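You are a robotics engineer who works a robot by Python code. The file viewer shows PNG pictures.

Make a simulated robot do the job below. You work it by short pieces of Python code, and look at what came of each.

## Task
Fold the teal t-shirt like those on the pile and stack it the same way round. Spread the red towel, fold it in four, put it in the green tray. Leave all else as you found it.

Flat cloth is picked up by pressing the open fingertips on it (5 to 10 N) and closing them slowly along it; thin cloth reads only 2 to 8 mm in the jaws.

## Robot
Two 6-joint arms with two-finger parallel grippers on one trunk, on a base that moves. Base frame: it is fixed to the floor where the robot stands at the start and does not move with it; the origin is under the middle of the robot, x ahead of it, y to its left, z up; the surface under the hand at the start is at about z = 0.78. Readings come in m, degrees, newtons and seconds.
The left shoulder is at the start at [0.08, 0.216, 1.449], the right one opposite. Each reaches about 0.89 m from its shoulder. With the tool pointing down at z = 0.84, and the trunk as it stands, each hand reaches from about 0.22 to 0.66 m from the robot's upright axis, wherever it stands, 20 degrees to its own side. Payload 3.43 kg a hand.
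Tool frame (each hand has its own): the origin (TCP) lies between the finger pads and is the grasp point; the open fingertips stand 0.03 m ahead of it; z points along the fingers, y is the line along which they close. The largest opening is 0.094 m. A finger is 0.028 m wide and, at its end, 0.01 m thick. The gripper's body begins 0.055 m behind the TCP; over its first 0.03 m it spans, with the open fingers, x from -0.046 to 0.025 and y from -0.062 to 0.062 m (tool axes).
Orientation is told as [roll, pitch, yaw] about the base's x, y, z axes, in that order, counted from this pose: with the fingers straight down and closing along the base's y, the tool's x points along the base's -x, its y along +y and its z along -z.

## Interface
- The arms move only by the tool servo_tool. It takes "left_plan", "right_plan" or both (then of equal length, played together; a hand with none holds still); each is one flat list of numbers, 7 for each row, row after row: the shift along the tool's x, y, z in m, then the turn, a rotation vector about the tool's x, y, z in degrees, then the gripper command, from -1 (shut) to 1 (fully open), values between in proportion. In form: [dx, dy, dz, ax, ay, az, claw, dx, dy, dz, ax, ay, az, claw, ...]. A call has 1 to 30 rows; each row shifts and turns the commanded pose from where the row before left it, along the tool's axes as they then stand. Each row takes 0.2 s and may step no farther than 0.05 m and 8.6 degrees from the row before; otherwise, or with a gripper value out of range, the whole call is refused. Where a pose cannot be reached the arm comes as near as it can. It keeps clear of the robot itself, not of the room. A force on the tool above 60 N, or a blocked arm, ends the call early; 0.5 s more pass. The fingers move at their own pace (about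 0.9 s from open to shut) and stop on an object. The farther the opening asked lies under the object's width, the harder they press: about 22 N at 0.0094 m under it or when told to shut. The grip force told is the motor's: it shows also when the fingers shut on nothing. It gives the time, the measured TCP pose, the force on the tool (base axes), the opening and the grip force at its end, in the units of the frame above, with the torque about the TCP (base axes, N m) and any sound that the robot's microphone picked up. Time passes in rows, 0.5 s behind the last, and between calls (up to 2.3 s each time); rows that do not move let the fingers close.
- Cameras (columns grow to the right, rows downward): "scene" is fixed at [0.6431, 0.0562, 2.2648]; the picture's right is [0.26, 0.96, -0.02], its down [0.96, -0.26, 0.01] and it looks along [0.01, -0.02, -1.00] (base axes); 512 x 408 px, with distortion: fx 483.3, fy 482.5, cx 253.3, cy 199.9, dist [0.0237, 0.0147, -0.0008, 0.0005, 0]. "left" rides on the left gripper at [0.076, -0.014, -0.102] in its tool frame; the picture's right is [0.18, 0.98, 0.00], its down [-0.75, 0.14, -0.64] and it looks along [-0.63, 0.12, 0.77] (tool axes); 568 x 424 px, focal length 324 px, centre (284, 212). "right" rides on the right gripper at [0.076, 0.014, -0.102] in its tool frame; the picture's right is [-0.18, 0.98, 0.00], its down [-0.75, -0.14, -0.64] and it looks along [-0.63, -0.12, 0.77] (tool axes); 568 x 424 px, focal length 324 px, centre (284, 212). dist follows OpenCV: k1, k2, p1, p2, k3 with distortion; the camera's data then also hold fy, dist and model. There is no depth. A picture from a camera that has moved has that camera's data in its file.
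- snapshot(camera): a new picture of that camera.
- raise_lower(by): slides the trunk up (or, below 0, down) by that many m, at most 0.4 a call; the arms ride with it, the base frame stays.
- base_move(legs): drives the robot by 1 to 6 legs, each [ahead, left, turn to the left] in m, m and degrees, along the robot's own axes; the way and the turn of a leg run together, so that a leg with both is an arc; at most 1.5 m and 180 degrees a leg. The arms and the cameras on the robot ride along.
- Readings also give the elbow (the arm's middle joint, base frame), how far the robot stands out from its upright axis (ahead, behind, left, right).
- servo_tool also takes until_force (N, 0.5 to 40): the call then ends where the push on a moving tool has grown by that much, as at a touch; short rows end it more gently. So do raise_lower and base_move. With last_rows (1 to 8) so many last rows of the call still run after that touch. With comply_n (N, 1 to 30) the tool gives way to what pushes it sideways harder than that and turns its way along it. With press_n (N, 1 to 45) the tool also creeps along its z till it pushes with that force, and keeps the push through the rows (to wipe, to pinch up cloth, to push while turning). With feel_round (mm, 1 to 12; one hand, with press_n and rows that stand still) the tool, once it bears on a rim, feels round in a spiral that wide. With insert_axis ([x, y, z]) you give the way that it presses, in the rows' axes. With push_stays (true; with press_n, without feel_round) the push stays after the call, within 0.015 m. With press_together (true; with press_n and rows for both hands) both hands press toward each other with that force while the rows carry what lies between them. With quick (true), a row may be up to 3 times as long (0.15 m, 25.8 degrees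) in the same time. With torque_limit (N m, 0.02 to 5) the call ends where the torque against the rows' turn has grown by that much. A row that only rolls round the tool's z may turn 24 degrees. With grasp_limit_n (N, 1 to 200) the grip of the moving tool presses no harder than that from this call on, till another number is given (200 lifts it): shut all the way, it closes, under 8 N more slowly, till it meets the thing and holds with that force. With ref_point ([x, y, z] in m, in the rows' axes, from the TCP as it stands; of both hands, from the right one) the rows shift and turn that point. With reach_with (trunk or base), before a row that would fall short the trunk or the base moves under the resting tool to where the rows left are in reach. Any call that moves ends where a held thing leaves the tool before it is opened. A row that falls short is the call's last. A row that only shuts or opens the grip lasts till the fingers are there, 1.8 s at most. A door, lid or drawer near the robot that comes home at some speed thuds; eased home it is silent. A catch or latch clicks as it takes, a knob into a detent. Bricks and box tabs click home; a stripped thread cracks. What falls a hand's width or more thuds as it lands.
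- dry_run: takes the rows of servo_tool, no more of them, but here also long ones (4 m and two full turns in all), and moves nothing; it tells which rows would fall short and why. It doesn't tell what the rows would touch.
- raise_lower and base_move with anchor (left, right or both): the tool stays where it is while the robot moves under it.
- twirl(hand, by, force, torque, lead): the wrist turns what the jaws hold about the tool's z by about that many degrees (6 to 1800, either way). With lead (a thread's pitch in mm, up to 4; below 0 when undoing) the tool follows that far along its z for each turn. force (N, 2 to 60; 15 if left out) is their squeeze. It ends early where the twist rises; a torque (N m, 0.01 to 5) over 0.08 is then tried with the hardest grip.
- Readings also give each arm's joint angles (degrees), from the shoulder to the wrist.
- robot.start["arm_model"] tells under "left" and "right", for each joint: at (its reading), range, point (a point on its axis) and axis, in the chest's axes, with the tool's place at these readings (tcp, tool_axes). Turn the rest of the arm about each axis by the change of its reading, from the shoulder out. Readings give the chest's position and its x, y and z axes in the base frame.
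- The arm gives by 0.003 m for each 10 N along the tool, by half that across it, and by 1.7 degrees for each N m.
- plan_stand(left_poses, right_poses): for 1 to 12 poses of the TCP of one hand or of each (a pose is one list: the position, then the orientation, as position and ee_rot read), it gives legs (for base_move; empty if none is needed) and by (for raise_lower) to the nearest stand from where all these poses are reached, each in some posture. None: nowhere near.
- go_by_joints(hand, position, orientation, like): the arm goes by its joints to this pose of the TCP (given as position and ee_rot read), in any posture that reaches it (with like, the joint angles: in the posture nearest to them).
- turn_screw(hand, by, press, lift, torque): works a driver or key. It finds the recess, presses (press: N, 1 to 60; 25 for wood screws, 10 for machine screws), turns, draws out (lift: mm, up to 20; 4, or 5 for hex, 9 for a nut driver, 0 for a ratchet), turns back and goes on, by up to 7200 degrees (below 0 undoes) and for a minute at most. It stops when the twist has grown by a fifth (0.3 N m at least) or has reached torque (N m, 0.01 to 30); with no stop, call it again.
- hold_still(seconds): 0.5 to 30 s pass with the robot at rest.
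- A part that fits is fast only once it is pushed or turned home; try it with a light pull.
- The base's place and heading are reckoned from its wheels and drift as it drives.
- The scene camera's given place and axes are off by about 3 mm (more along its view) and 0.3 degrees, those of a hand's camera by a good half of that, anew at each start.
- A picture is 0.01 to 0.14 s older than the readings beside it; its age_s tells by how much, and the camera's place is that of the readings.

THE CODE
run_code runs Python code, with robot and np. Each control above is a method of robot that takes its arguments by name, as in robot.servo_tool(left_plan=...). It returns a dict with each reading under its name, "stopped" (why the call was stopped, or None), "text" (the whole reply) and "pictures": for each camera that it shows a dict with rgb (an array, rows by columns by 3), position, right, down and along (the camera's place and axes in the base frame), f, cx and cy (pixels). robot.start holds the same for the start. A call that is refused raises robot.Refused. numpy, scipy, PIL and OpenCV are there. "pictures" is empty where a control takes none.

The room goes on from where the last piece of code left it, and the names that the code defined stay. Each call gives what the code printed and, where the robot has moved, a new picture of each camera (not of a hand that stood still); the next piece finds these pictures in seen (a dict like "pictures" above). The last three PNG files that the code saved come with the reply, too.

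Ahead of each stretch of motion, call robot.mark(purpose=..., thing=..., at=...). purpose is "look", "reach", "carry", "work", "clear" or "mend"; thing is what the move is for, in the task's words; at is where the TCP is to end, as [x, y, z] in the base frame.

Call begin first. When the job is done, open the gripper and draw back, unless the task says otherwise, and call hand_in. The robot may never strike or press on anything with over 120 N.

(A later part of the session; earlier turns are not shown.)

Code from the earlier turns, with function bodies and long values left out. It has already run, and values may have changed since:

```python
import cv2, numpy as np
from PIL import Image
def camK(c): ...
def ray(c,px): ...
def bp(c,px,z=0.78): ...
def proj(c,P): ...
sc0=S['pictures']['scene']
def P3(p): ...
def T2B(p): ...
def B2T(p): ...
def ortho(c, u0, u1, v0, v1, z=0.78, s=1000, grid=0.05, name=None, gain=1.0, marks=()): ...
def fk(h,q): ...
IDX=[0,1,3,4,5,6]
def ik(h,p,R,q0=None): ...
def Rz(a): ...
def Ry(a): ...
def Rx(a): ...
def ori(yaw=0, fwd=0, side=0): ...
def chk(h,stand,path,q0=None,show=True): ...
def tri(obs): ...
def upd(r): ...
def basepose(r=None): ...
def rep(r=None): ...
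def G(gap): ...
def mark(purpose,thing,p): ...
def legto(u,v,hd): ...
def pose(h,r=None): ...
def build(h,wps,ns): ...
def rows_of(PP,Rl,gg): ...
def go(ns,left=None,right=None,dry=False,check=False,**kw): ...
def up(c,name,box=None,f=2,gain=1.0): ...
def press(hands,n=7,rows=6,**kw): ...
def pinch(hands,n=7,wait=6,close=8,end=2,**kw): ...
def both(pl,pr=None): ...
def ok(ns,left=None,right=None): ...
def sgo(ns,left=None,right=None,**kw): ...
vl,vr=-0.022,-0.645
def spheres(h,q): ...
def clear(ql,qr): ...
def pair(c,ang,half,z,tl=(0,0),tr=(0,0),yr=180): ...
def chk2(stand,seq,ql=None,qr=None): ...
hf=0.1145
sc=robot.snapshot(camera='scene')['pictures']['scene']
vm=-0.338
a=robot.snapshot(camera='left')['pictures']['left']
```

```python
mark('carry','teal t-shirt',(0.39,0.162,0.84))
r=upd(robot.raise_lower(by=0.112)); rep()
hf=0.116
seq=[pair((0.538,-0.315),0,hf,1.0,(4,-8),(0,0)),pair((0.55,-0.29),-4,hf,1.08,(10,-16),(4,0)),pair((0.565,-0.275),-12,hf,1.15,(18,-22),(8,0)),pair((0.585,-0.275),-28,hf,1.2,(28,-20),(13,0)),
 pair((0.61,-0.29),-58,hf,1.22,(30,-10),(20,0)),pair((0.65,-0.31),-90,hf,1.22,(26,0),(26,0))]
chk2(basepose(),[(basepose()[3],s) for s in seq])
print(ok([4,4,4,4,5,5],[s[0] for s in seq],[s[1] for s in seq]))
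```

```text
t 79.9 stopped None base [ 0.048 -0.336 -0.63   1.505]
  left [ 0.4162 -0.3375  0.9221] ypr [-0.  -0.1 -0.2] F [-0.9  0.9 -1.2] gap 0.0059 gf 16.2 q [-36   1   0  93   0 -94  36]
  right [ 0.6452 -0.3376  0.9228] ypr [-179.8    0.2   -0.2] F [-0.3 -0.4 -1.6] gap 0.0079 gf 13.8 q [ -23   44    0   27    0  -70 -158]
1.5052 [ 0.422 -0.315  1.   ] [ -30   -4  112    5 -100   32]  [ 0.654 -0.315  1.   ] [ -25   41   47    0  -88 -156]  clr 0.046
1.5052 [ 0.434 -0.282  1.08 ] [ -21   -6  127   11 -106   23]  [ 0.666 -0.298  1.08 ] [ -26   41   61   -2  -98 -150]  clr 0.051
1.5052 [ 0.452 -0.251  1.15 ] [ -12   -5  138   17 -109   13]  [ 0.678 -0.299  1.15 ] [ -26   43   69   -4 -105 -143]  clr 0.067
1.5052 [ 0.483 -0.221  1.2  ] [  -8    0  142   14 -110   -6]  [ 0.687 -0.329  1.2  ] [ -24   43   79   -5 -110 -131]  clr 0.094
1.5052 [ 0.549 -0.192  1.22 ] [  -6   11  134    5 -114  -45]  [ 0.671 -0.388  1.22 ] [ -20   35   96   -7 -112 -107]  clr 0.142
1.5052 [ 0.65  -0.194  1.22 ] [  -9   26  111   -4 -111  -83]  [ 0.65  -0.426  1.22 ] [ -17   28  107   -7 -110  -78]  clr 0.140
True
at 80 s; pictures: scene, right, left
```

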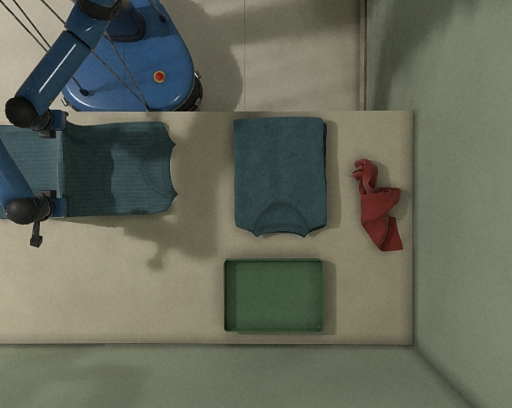

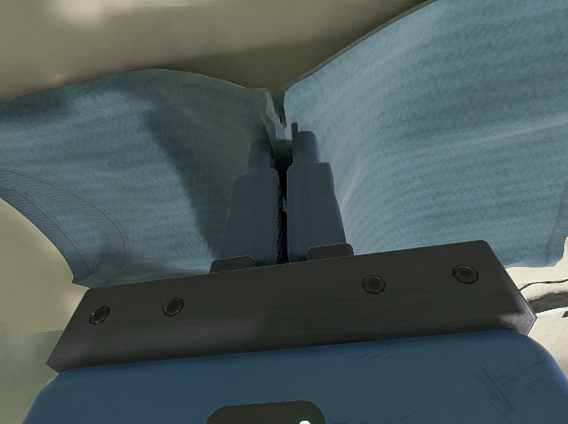

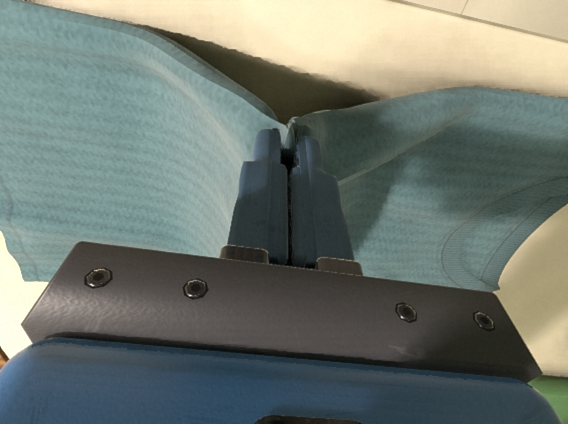

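```python
hf=0.117
seq=[pair((0.538,-0.315),0,0.116,1.0,(4,-8),(0,0)),pair((0.55,-0.29),-4,hf,1.08,(10,-16),(4,0)),pair((0.565,-0.275),-12,hf,1.15,(18,-22),(8,0)),pair((0.585,-0.275),-28,hf,1.2,(28,-20),(13,0)),
 pair((0.61,-0.29),-58,hf,1.22,(30,-10),(20,0)),pair((0.65,-0.31),-90,0.116,1.22,(26,0),(26,0))]
sgo([4,4,4,5,6,7],[s[0] for s in seq],[s[1] for s in seq])
up(robot.snapshot(camera='scene')['pictures']['scene'],'a.png',(0,90,240,350),4,1.5)
```

```text
t 86.8 stopped None base [ 0.048 -0.336 -0.63   1.505]
  left [ 0.6493 -0.1937  1.2206] ypr [-89.9  -0.3  26.1] F [ 0.  -0.8 -2.3] gap 0.0055 gf 15.2 q [  -9   27    0  110   -4 -111  -83]
  right [ 0.6495 -0.4265  1.2199] ypr [ 89.6   0.  -26. ] F [-1.3  1.1 -0.1] gap 0.0074 gf 12.4 q [ -17   28    0  107   -8 -110  -78]
  | left joints allow a turn about the tool's z of: [80.0, -250.0]
  | right joints allow a turn about the tool's z of: [250.0, -90.0]
at 87 s; pictures: scene, right, left, a.png
```

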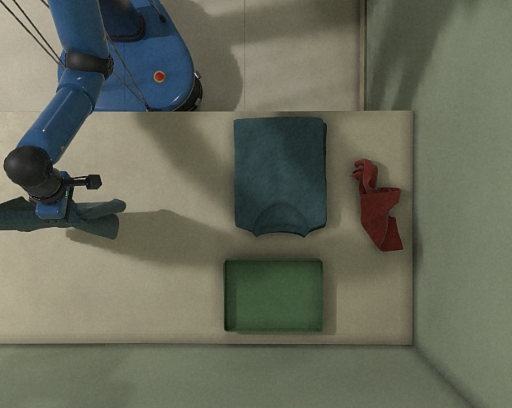

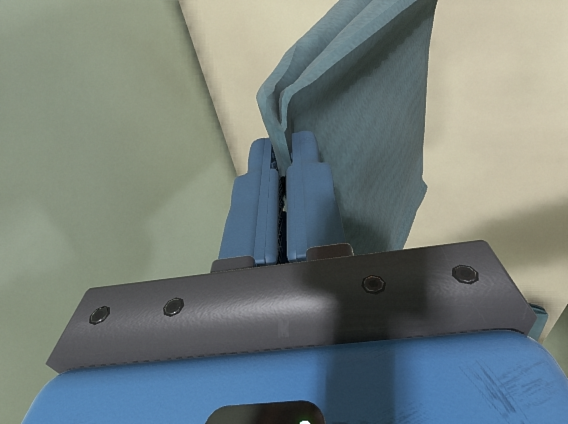

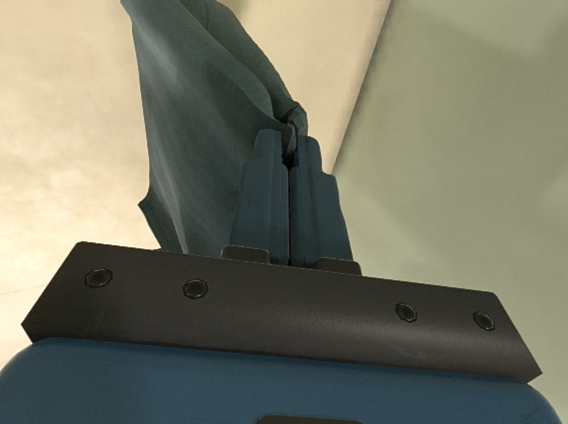

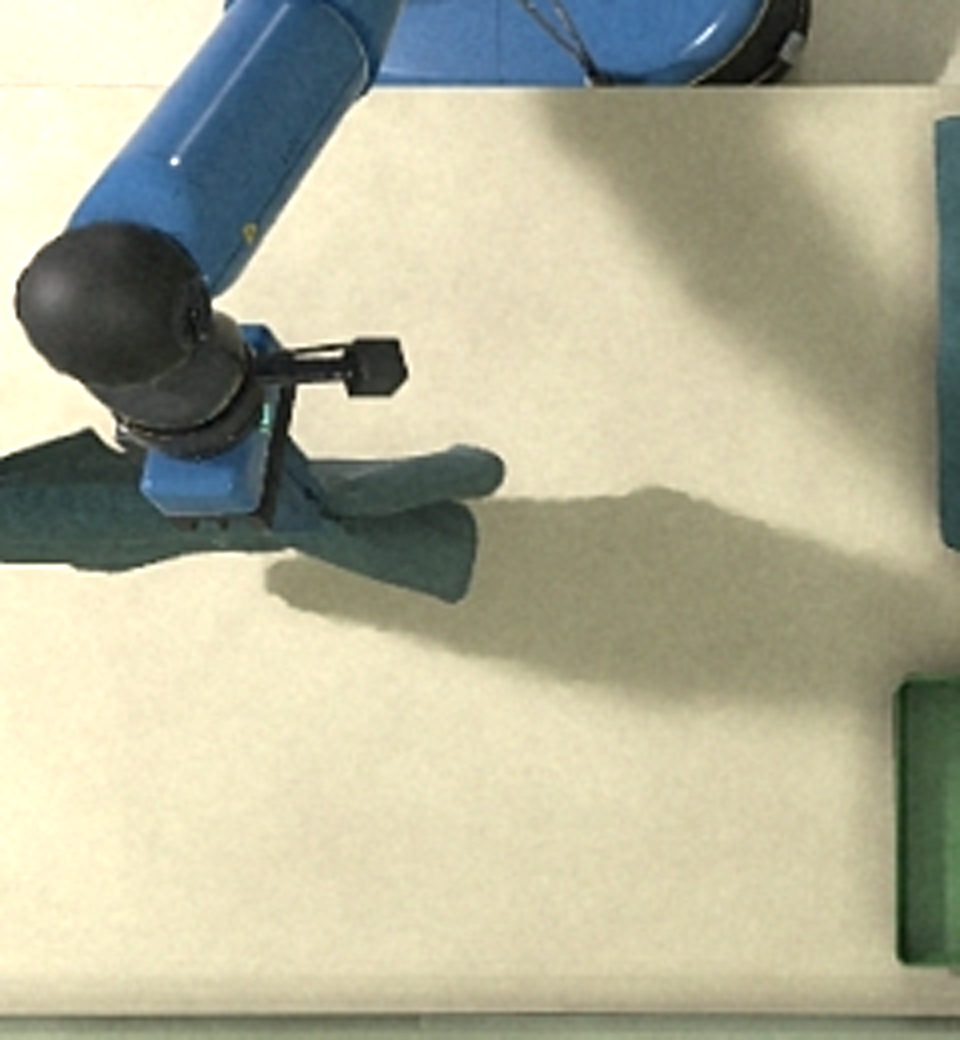

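```python
mark('carry','teal t-shirt',(0.39,0.162,0.84))
r=upd(robot.base_move(legs=[legto(0.046,0.251,-0.63)])); rep()
sc=robot.snapshot(camera='scene')['pictures']['scene']
up(sc,'a.png',(170,60,430,300),4,1.6)
```

```text
t 90.8 stopped None base [0.037 0.251 0.77  1.505]
  left [0.6371 0.4081 1.2201] ypr [-88.7  -0.5  26. ] F [ 0.9  1.  -1.2] gap 0.0055 gf 15.4 q [  -9   27    0  110   -4 -111  -83]
  right [0.6418 0.1759 1.2201] ypr [ 90.8   0.2 -26. ] F [-1.5  0.1 -0.7] gap 0.0075 gf 12.4 q [ -17   28    0  107   -8 -110  -78]
at 91 s; pictures: scene, right, left, a.png
```

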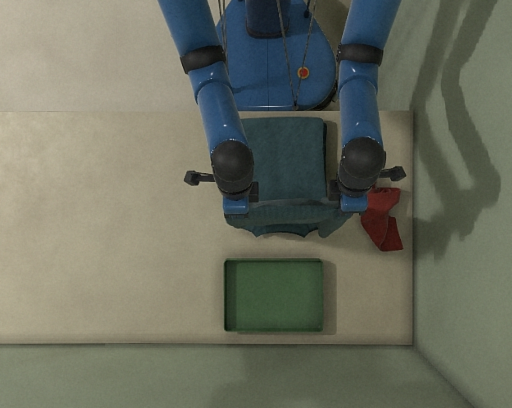

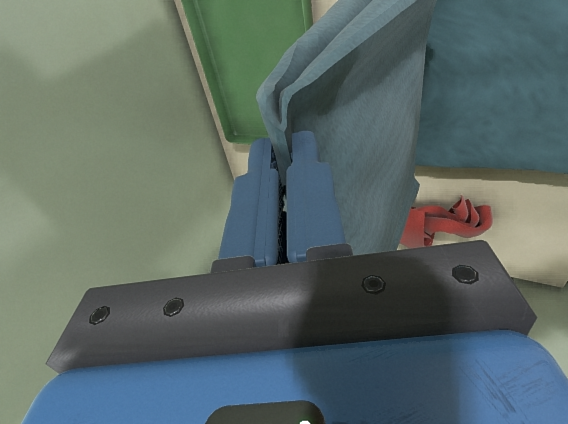

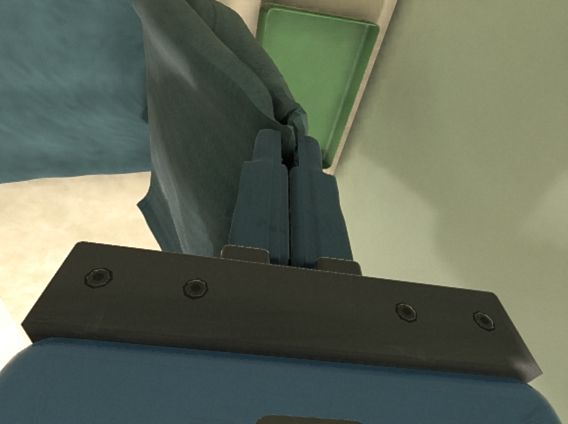

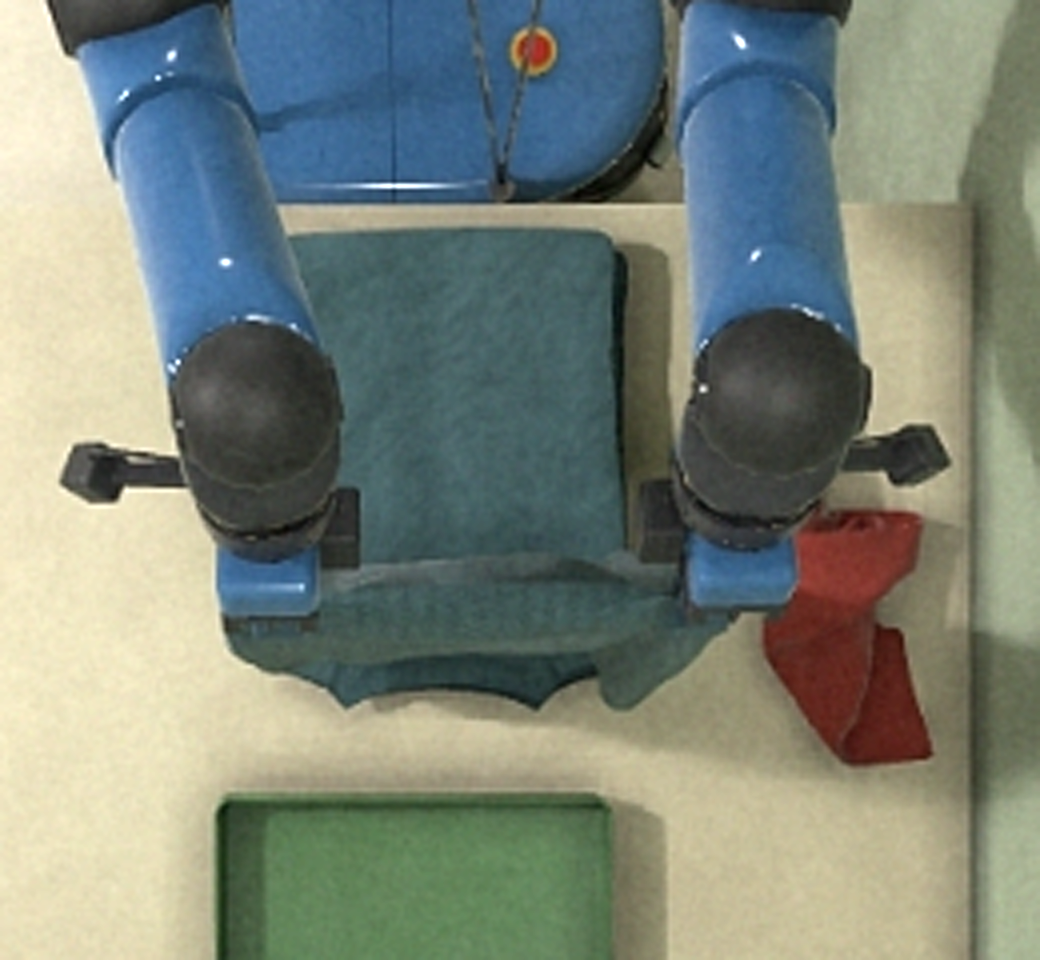

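```python
sc=seen['scene']; cl=seen['left']; cr=seen['right']
for h,c in (('left',cl),('right',cr)):
    p,R=pose(h); wr=p-R[:,2]*0.205
    print(h,'wrist px',proj(sc,T2B(wr)).round(1),'cam px',proj(sc,c['position']).round(1))
im=cv2.resize(sc['rgb'][120:240,170:430],None,fx=5,fy=5,interpolation=cv2.INTER_CUBIC); im=np.clip(im*1.8,0,255).astype(np.uint8)
for h,c in (('left',cl),('right',cr)):
    p,R=pose(h)
    for X in (T2B(p-R[:,2]*0.205),c['position'],T2B(p)):
        q=(proj(sc,X)[0]-[170,120]+0.5)*5; cv2.circle(im,(int(q[0]),int(q[1])),5,(255,0,255),2)
Image.fromarray(im).save('a.png')
A=ortho(cl,0.3,1.1,0.05,0.7,z=0.815,s=1000); B=ortho(cr,0.3,1.1,0.05,0.7,z=0.815,s=1000); C=ortho(sc0,0.3,1.1,0.05,0.7,z=0.815,s=1000,gain=1.5)
Image.fromarray(np.hstack([A,B,C])).save('b.png')
```

```text
left wrist px [[366.5 159.7]] cam px [[392.  178.6]]
right wrist px [[235.2 162.8]] cam px [[197.6 182.1]]
at 91 s; pictures: a.png, b.png
```

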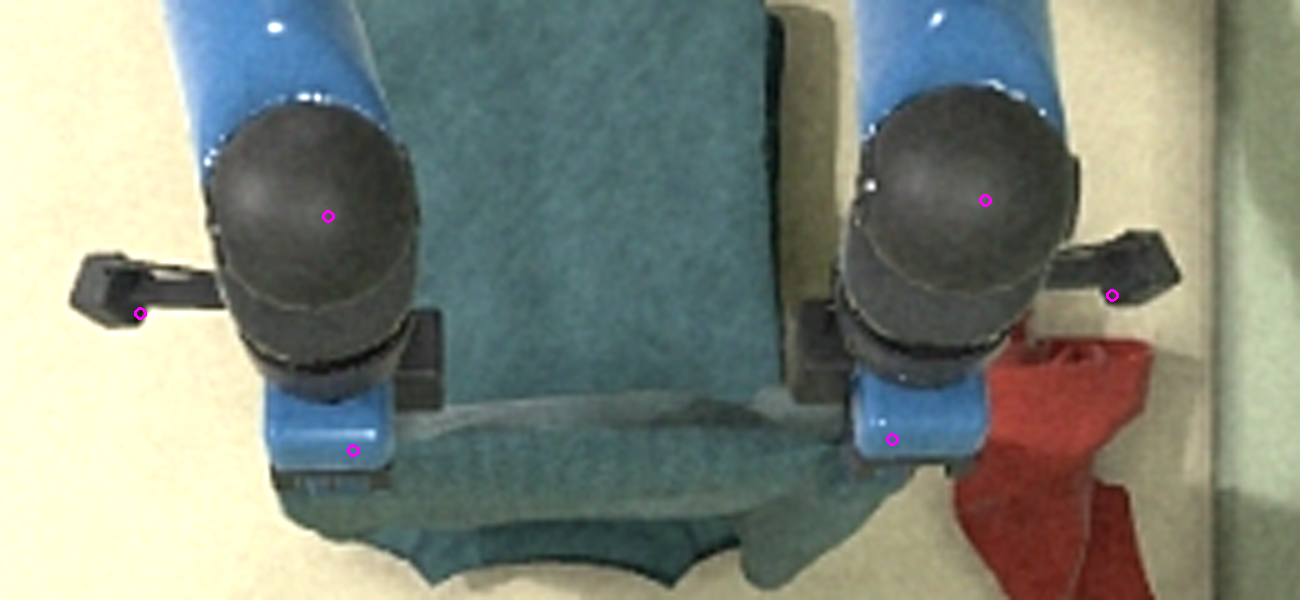

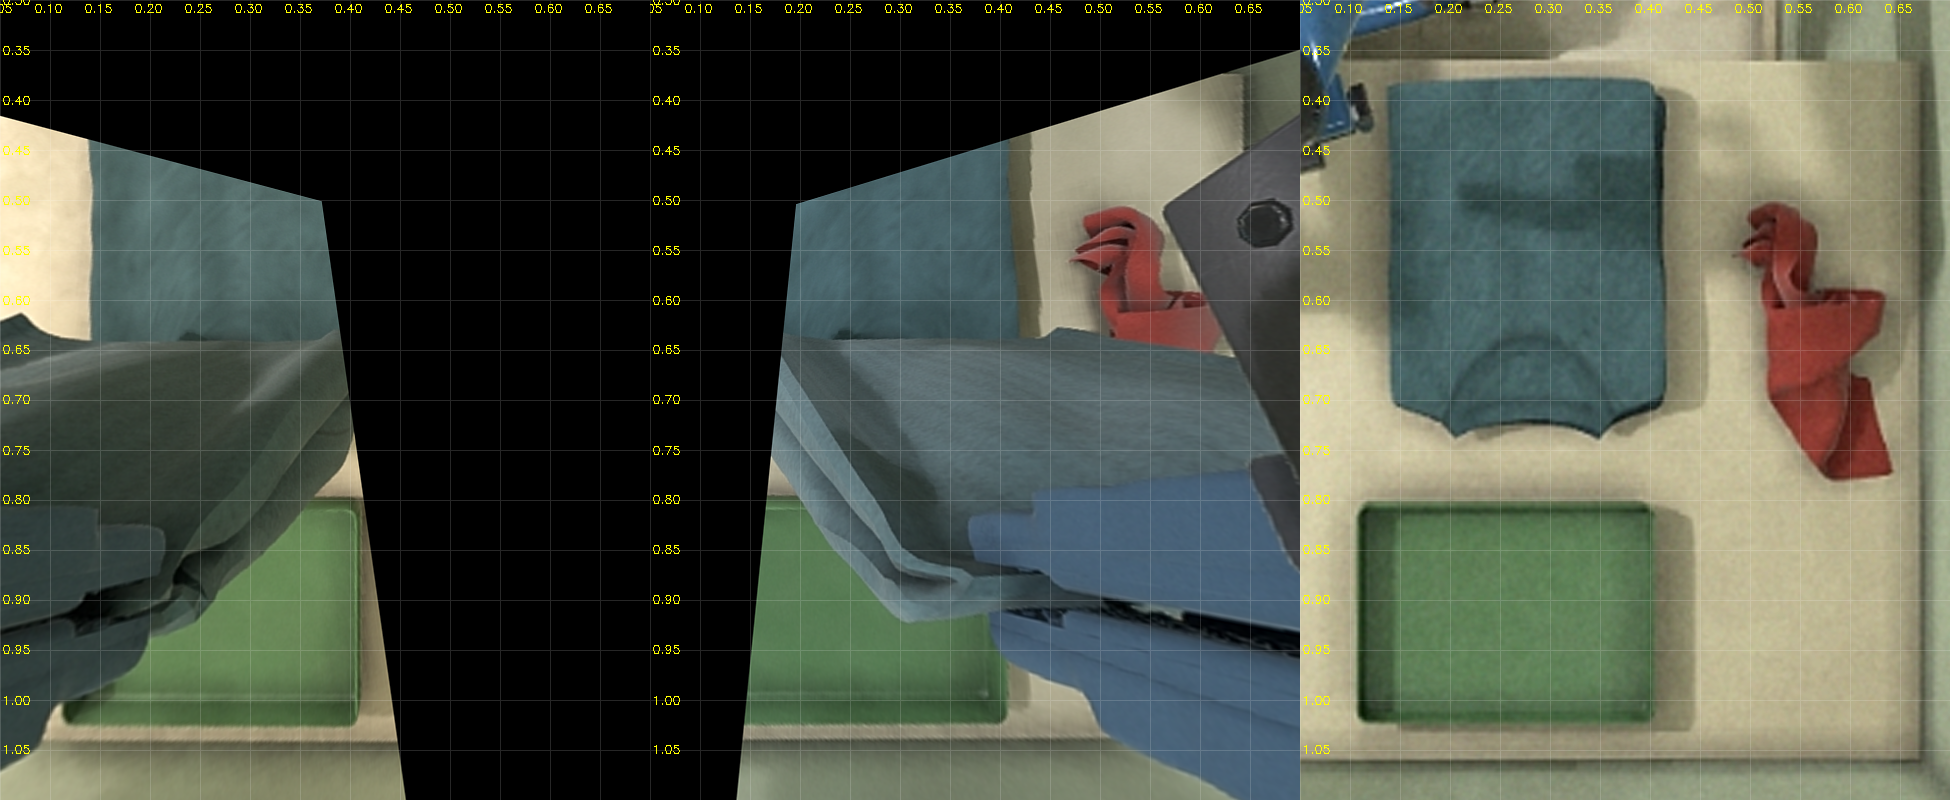

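```python
hf=0.116; vc=0.286
prof=[(0.705,1.198,24),(0.712,1.152,22),(0.66,1.103,22),(0.54,0.987,26),(0.44,0.893,32),(0.405,0.864,35)]
seq=[pair((u,vc),-90,hf,z,(f,0),(f,0)) for u,z,f in prof]
mark('carry','teal t-shirt',seq[-1][1][0])
sgo([4,3,4,8,7,4],[s[0] for s in seq],[s[1] for s in seq])
ortho(robot.snapshot(camera='scene')['pictures']['scene'],0.3,0.85,0.02,0.6,z=0.825,s=2000,name='c.png',gain=1.9);
```

```text
t 97.8 stopped None base [0.037 0.251 0.77  1.505]
  left [0.4046 0.4002 0.8643] ypr [-90.    0.1  34.8] F [ 0.7 -0.8 -2.3] gap 0.0055 gf 15.5 q [-21 -23   0  97 -18 -42 -60]
  right [0.4045 0.1681 0.864 ] ypr [ 90.1   0.  -35.2] F [-1.2  0.6  2.1] gap 0.0075 gf 13.0 q [-38 -19   0  94 -28 -49 -38]
  | left joints allow a turn about the tool's z of: [110.0, -230.0]
  | right joints allow a turn about the tool's z of: [210.0, -130.0]
at 98 s; pictures: scene, right, left, c.png
```

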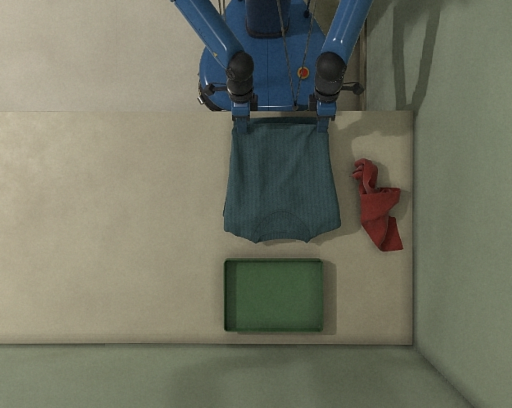

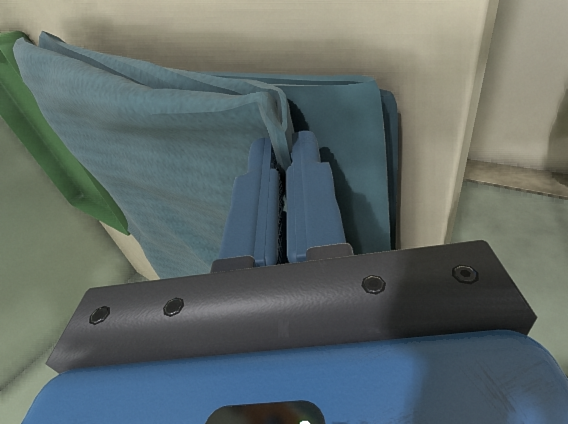

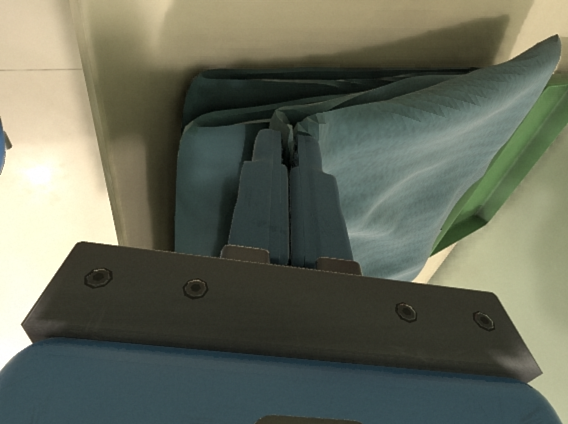

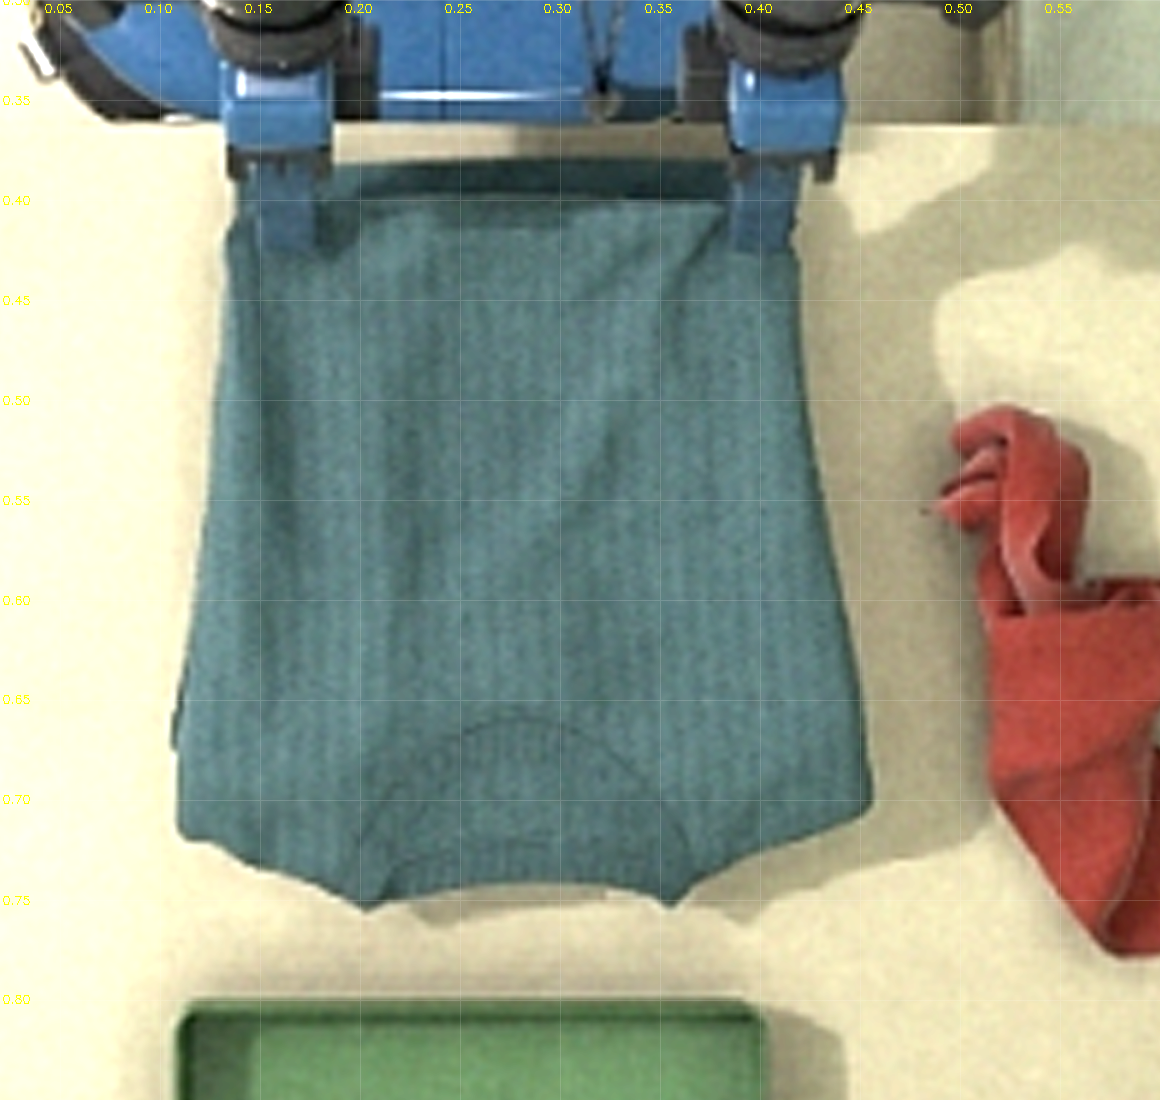

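```python
up(seen['right'],'a.png',(0,10,420,260),3,1.2); up(seen['left'],'b.png',(160,20,568,290),3,1.4)
```

```text
at 98 s; pictures: a.png, b.png
```

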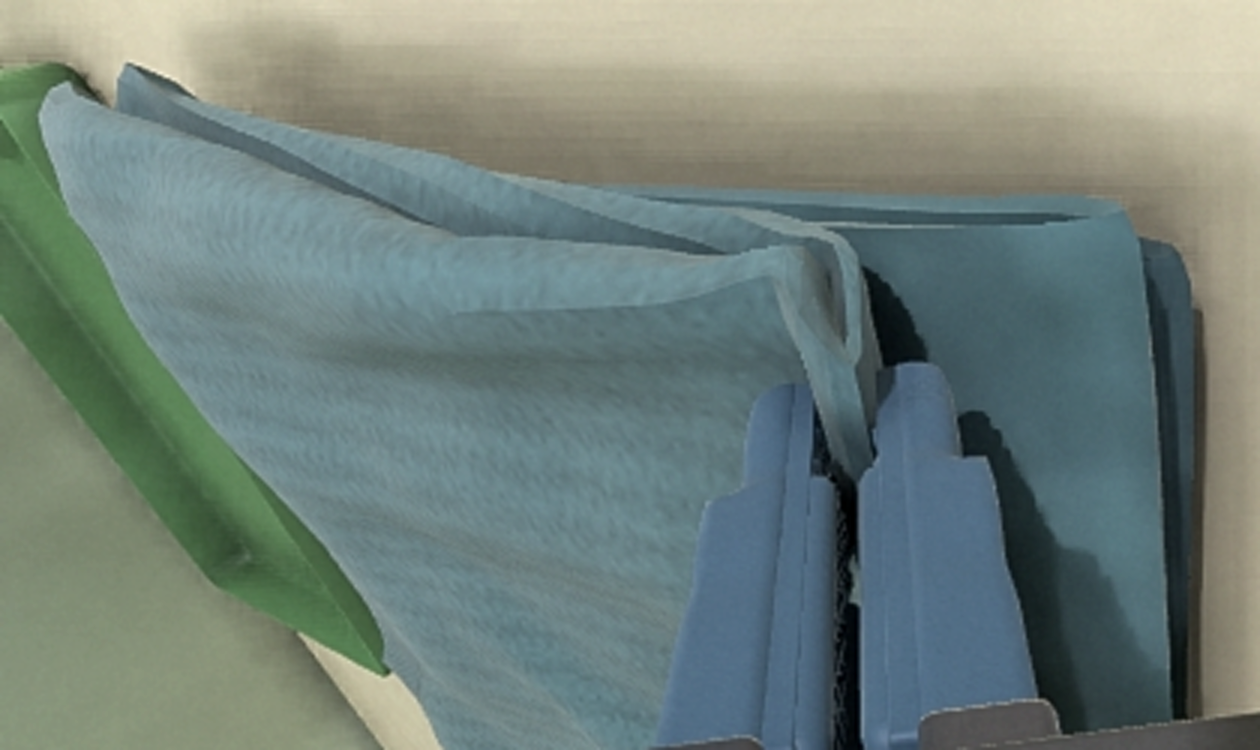

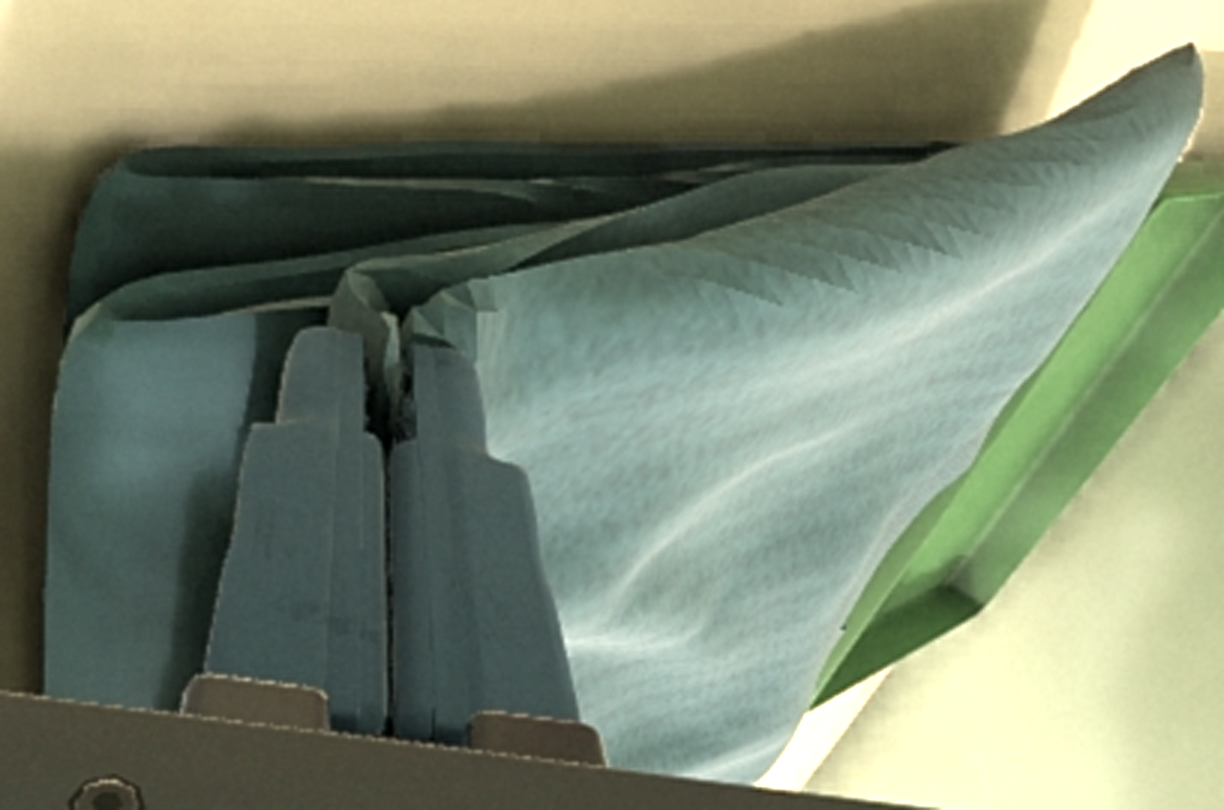

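```python
hf=0.116; vc=0.284
prof=[(0.44,0.905,32),(0.54,1.015,26),(0.635,1.13,23),(0.665,1.215,25)]
seq=[pair((u,vc),-90,hf,z,(f,0),(f,0)) for u,z,f in prof]
mark('mend','teal t-shirt',(0.37,-0.576,0.83))
sgo([3,6,6,5],[s[0] for s in seq],[s[1] for s in seq])
r=upd(robot.base_move(legs=[legto(0.045,-0.30,0.0)])); rep()
```

```text
t 103.0 stopped None base [0.037 0.251 0.77  1.505]
  left [0.6642 0.4004 1.2161] ypr [-89.8  -0.   24.9] F [ 0.3  1.1 -3.2] gap 0.0053 gf 15.3 q [  -9   30    0  103   -4 -109  -84]
  right [0.6664 0.1674 1.2139] ypr [ 90.1  -0.3 -24.6] F [-0.1  0.9  1.3] gap 0.0074 gf 12.3 q [ -15   31    0  101   -7 -108  -78]
  | left joints allow a turn about the tool's z of: [80.0, -250.0]
  | right joints allow a turn about the tool's z of: [250.0, -90.0]
t 106.8 stopped None base [ 0.046 -0.316  0.37   1.505]
  left [ 0.6774 -0.1665  1.2155] ypr [-90.3  -0.2  24.9] F [ 1.9 -1.6 -3.2] gap 0.0053 gf 15.6 q [  -9   30    0  103   -4 -109  -84]
  right [ 0.6775 -0.3992  1.2141] ypr [ 89.6  -0.2 -24.6] F [-0.8 -0.4  2.2] gap 0.0074 gf 12.2 q [ -15   31    0  101   -7 -108  -78]
at 107 s; pictures: scene, right, left
```

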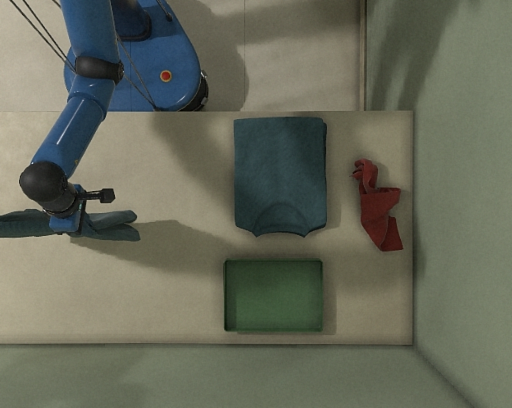

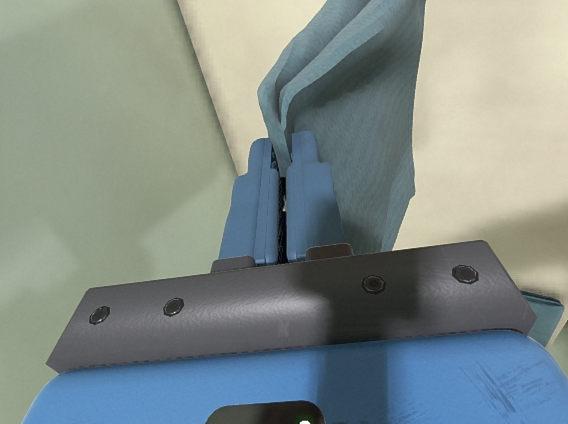

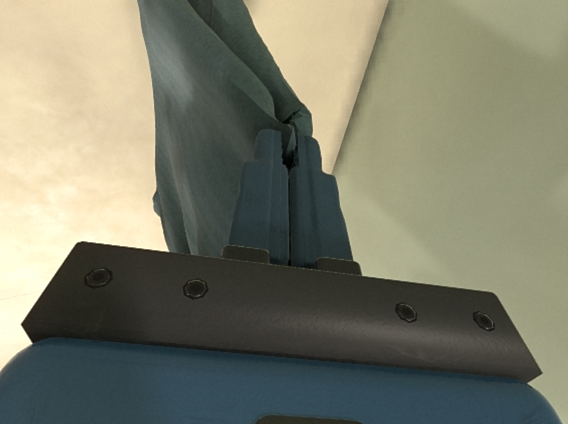

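```python
hf=0.116
prof=[(0.70,-0.41,1.175,23),(0.69,-0.465,1.12,22),(0.635,-0.47,1.065,22),(0.51,-0.47,0.95,25),(0.41,-0.47,0.86,28),(0.372,-0.47,0.828,30)]
seq=[pair((u,v),-90,hf,z,(f,0),(f,0)) for u,v,z,f in prof]
mark('mend','teal t-shirt',seq[-1][1][0])
sgo([5,4,4,7,6,4],[s[0] for s in seq],[s[1] for s in seq])
ortho(robot.snapshot(camera='scene')['pictures']['scene'],0.3,0.85,-0.62,-0.1,z=0.79,s=2000,name='c.png',gain=1.6);
```

```text
left hand would fall short: row 30 (row 30: the arm would meet the robot's body; short by 0.005 m and 0.0 degrees; the last pose is in reach with the trunk moved by -0.05 m; with reach_with the robot looks for a place from which the rows are in reach)
right hand would fall short: row 29, 30 (row 29: the arm would meet the robot's body; short by 0.004 m and 0.0 degrees; no clear posture reaches the last pose from here; it does with the base -0.071 m ahead and 0.071 to the left; it does with the tool turned by [-12.0, -8.0, -5.0] degrees about the base axes; with reach_with the robot looks for a place from which the rows are in reach)
Traceback (most recent call last):
  File "code33", line 6, in <module>
    sgo([5,4,4,7,6,4],[s[0] for s in seq],[s[1] for s in seq])
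    ~~~^^^^^^^^^^^^^^^^^^^^^^^^^^^^^^^^^^^^^^^^^^^^^^^^^^^^^^^
  File "code21", line 14, in sgo
    if not ok(ns,left,right): raise RuntimeError('not run')
                              ^^^^^^^^^^^^^^^^^^^^^^^^^^^^^
RuntimeError: not run
at 107 s; pictures: scene, right, left
```

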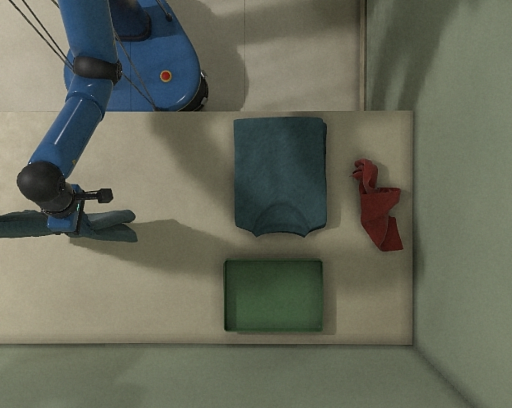

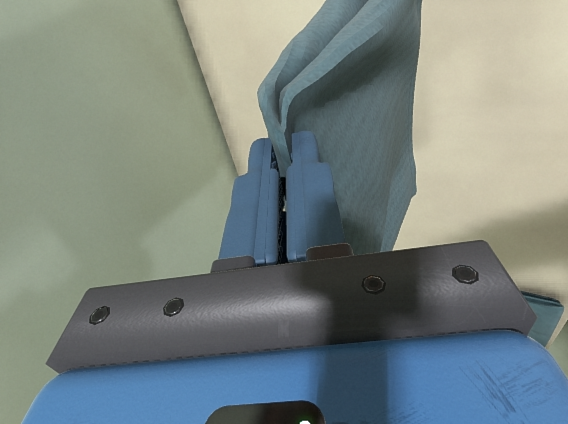

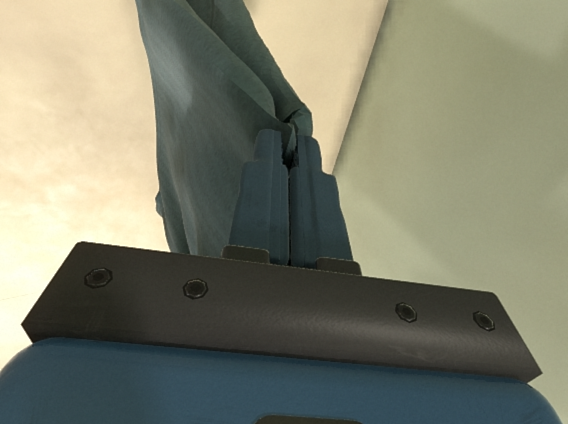

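```python
prof=[(0.70,-0.41,1.175,23),(0.69,-0.465,1.12,21),(0.635,-0.47,1.065,18),(0.51,-0.47,0.95,15),(0.41,-0.47,0.86,12),(0.378,-0.47,0.83,10)]
seq=[pair((u,v),-90,hf,z,(f,0),(f,0)) for u,v,z,f in prof]
mark('mend','teal t-shirt',seq[-1][1][0])
sgo([5,4,4,7,6,4],[s[0] for s in seq],[s[1] for s in seq])
ortho(robot.snapshot(camera='scene')['pictures']['scene'],0.3,0.85,-0.62,-0.1,z=0.79,s=2000,name='c.png',gain=1.6);
```

```text
t 113.8 stopped None base [ 0.046 -0.317  0.37   1.505]
  left [ 0.3782 -0.3553  0.8304] ypr [-90.   -0.1  10.2] F [ 2.7 -0.6 -0.4] gap 0.0053 gf 14.9 q [-50   0   0  77  -8 -70 -38]
  right [ 0.3779 -0.5873  0.8303] ypr [ 89.9  -0.2 -10.2] F [1.5 2.7 2.4] gap 0.0073 gf 12.5 q [  16  -18    0   93    3  -65 -106]
  | left joints allow a turn about the tool's z of: [130.0, -210.0]
  | right joints allow a turn about the tool's z of: [270.0, -60.0]
at 114 s; pictures: scene, right, left, c.png
```

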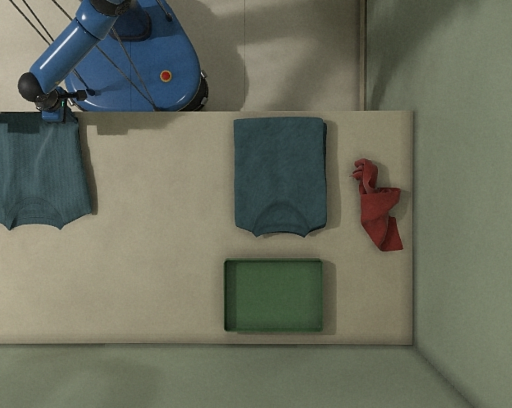

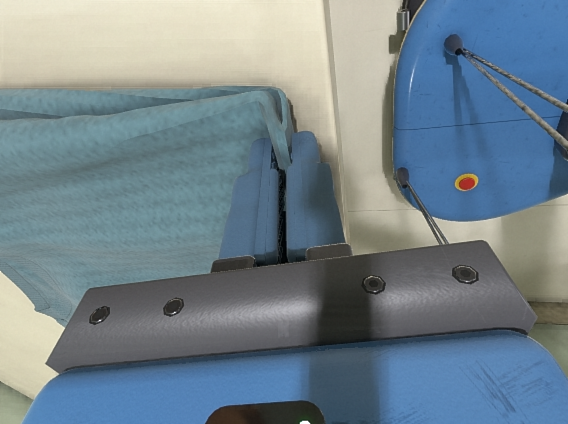

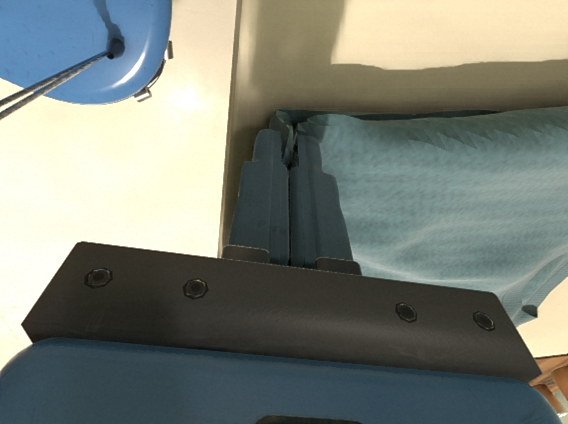

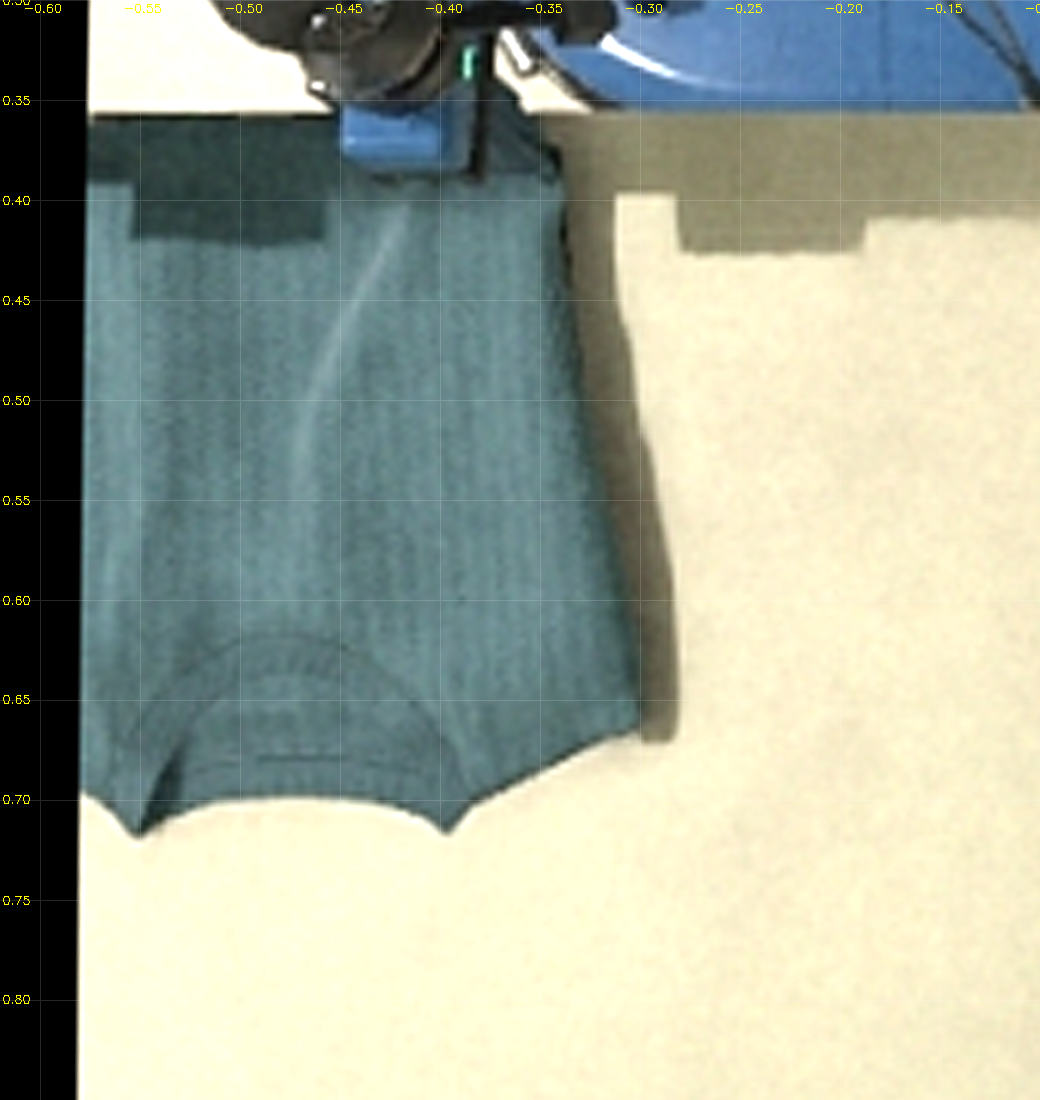

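```python
mark('mend','teal t-shirt',(0.65,-0.315,0.815))
sgo([3,3,8],left=[((0.374,-0.355,0.834),ori(-90,10),0.04),((0.378,-0.35,0.885),ori(-90,8),0.05),((0.62,-0.27,1.03),ori(-110,0),0.05)],
            right=[((0.374,-0.587,0.834),ori(90,10),0.04),((0.378,-0.585,0.885),ori(90,8),0.05),((0.56,-0.53,1.05),ori(135,0),0.05)])
r=upd(robot.raise_lower(by=-0.15)); rep()
cl=robot.snapshot(camera='left')['pictures']['left']; up(cl,'a.png',None,2,1.3)
ortho(robot.snapshot(camera='scene')['pictures']['scene'],0.3,0.85,-0.62,-0.1,z=0.79,s=2000,name='c.png',gain=1.6);
```

```text
left step too long 0.05509005417978157 2.6906917556898846
Traceback (most recent call last):
  File "code35", line 3, in <module>
    sgo([3,3,8],left=[((0.374,-0.355,0.834),ori(-90,10),0.04),((0.378,-0.35,0.885),ori(-90,8),0.05),((0.62,-0.27,1.03),ori(-110,0),0.05)],
    ~~~^^^^^^^^^^^^^^^^^^^^^^^^^^^^^^^^^^^^^^^^^^^^^^^^^^^^^^^^^^^^^^^^^^^^^^^^^^^^^^^^^^^^^^^^^^^^^^^^^^^^^^^^^^^^^^^^^^^^^^^^^^^^^^^^^^^
  File "code21", line 14, in sgo
    if not ok(ns,left,right): raise RuntimeError('not run')
                              ^^^^^^^^^^^^^^^^^^^^^^^^^^^^^
RuntimeError: not run
at 114 s; pictures: none, as the robot has not moved
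```

```python
mark('mend','teal t-shirt',(0.65,-0.315,0.815))
sgo([3,3,10],left=[((0.374,-0.355,0.834),ori(-90,10),0.04),((0.378,-0.35,0.885),ori(-90,8),0.05),((0.62,-0.27,1.03),ori(-110,0),0.05)],
            right=[((0.374,-0.587,0.834),ori(90,10),0.04),((0.378,-0.585,0.885),ori(90,8),0.05),((0.56,-0.53,1.05),ori(135,0),0.05)])
r=upd(robot.raise_lower(by=-0.15)); rep()
cl=robot.snapshot(camera='left')['pictures']['left']; up(cl,'a.png',None,2,1.3)
ortho(robot.snapshot(camera='scene')['pictures']['scene'],0.3,0.85,-0.62,-0.1,z=0.79,s=2000,name='c.png',gain=1.6);
```

```text
t 118.2 stopped None base [ 0.046 -0.317  0.37   1.505]
  left [ 0.6214 -0.2703  1.0293] ypr [-110.    0.    0.] F [ 0.5  0.7 -1.1] gap 0.0503 gf 0.1 q [ -20   28    0   74    0 -102  -91]
  right [ 0.5619 -0.5298  1.0476] ypr [135.2   0.    0.3] F [-0.1  0.8  1.8] gap 0.0497 gf 0.1 q [   0   14    0   98    0 -113 -135]
  | left joints allow a turn about the tool's z of: [80.0, -260.0]
  | right joints allow a turn about the tool's z of: [300.0, -30.0]
t 120.6 stopped None base [ 0.046 -0.317  0.37   1.355]
  left [ 0.6207 -0.2707  0.881 ] ypr [-1.1e+02  0.0e+00 -1.0e-01] F [ 0.2 -0.5 -1.2] gap 0.0503 gf 0.1 q [ -20   29    0   74    0 -102  -91]
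  right [ 0.5609 -0.5299  0.8987] ypr [135.2   0.    0.2] F [-1.4 -0.1  1.3] gap 0.0497 gf 0.2 q [   0   15    0   98    0 -113 -135]
at 121 s; pictures: scene, right, left, a.png, c.png
```

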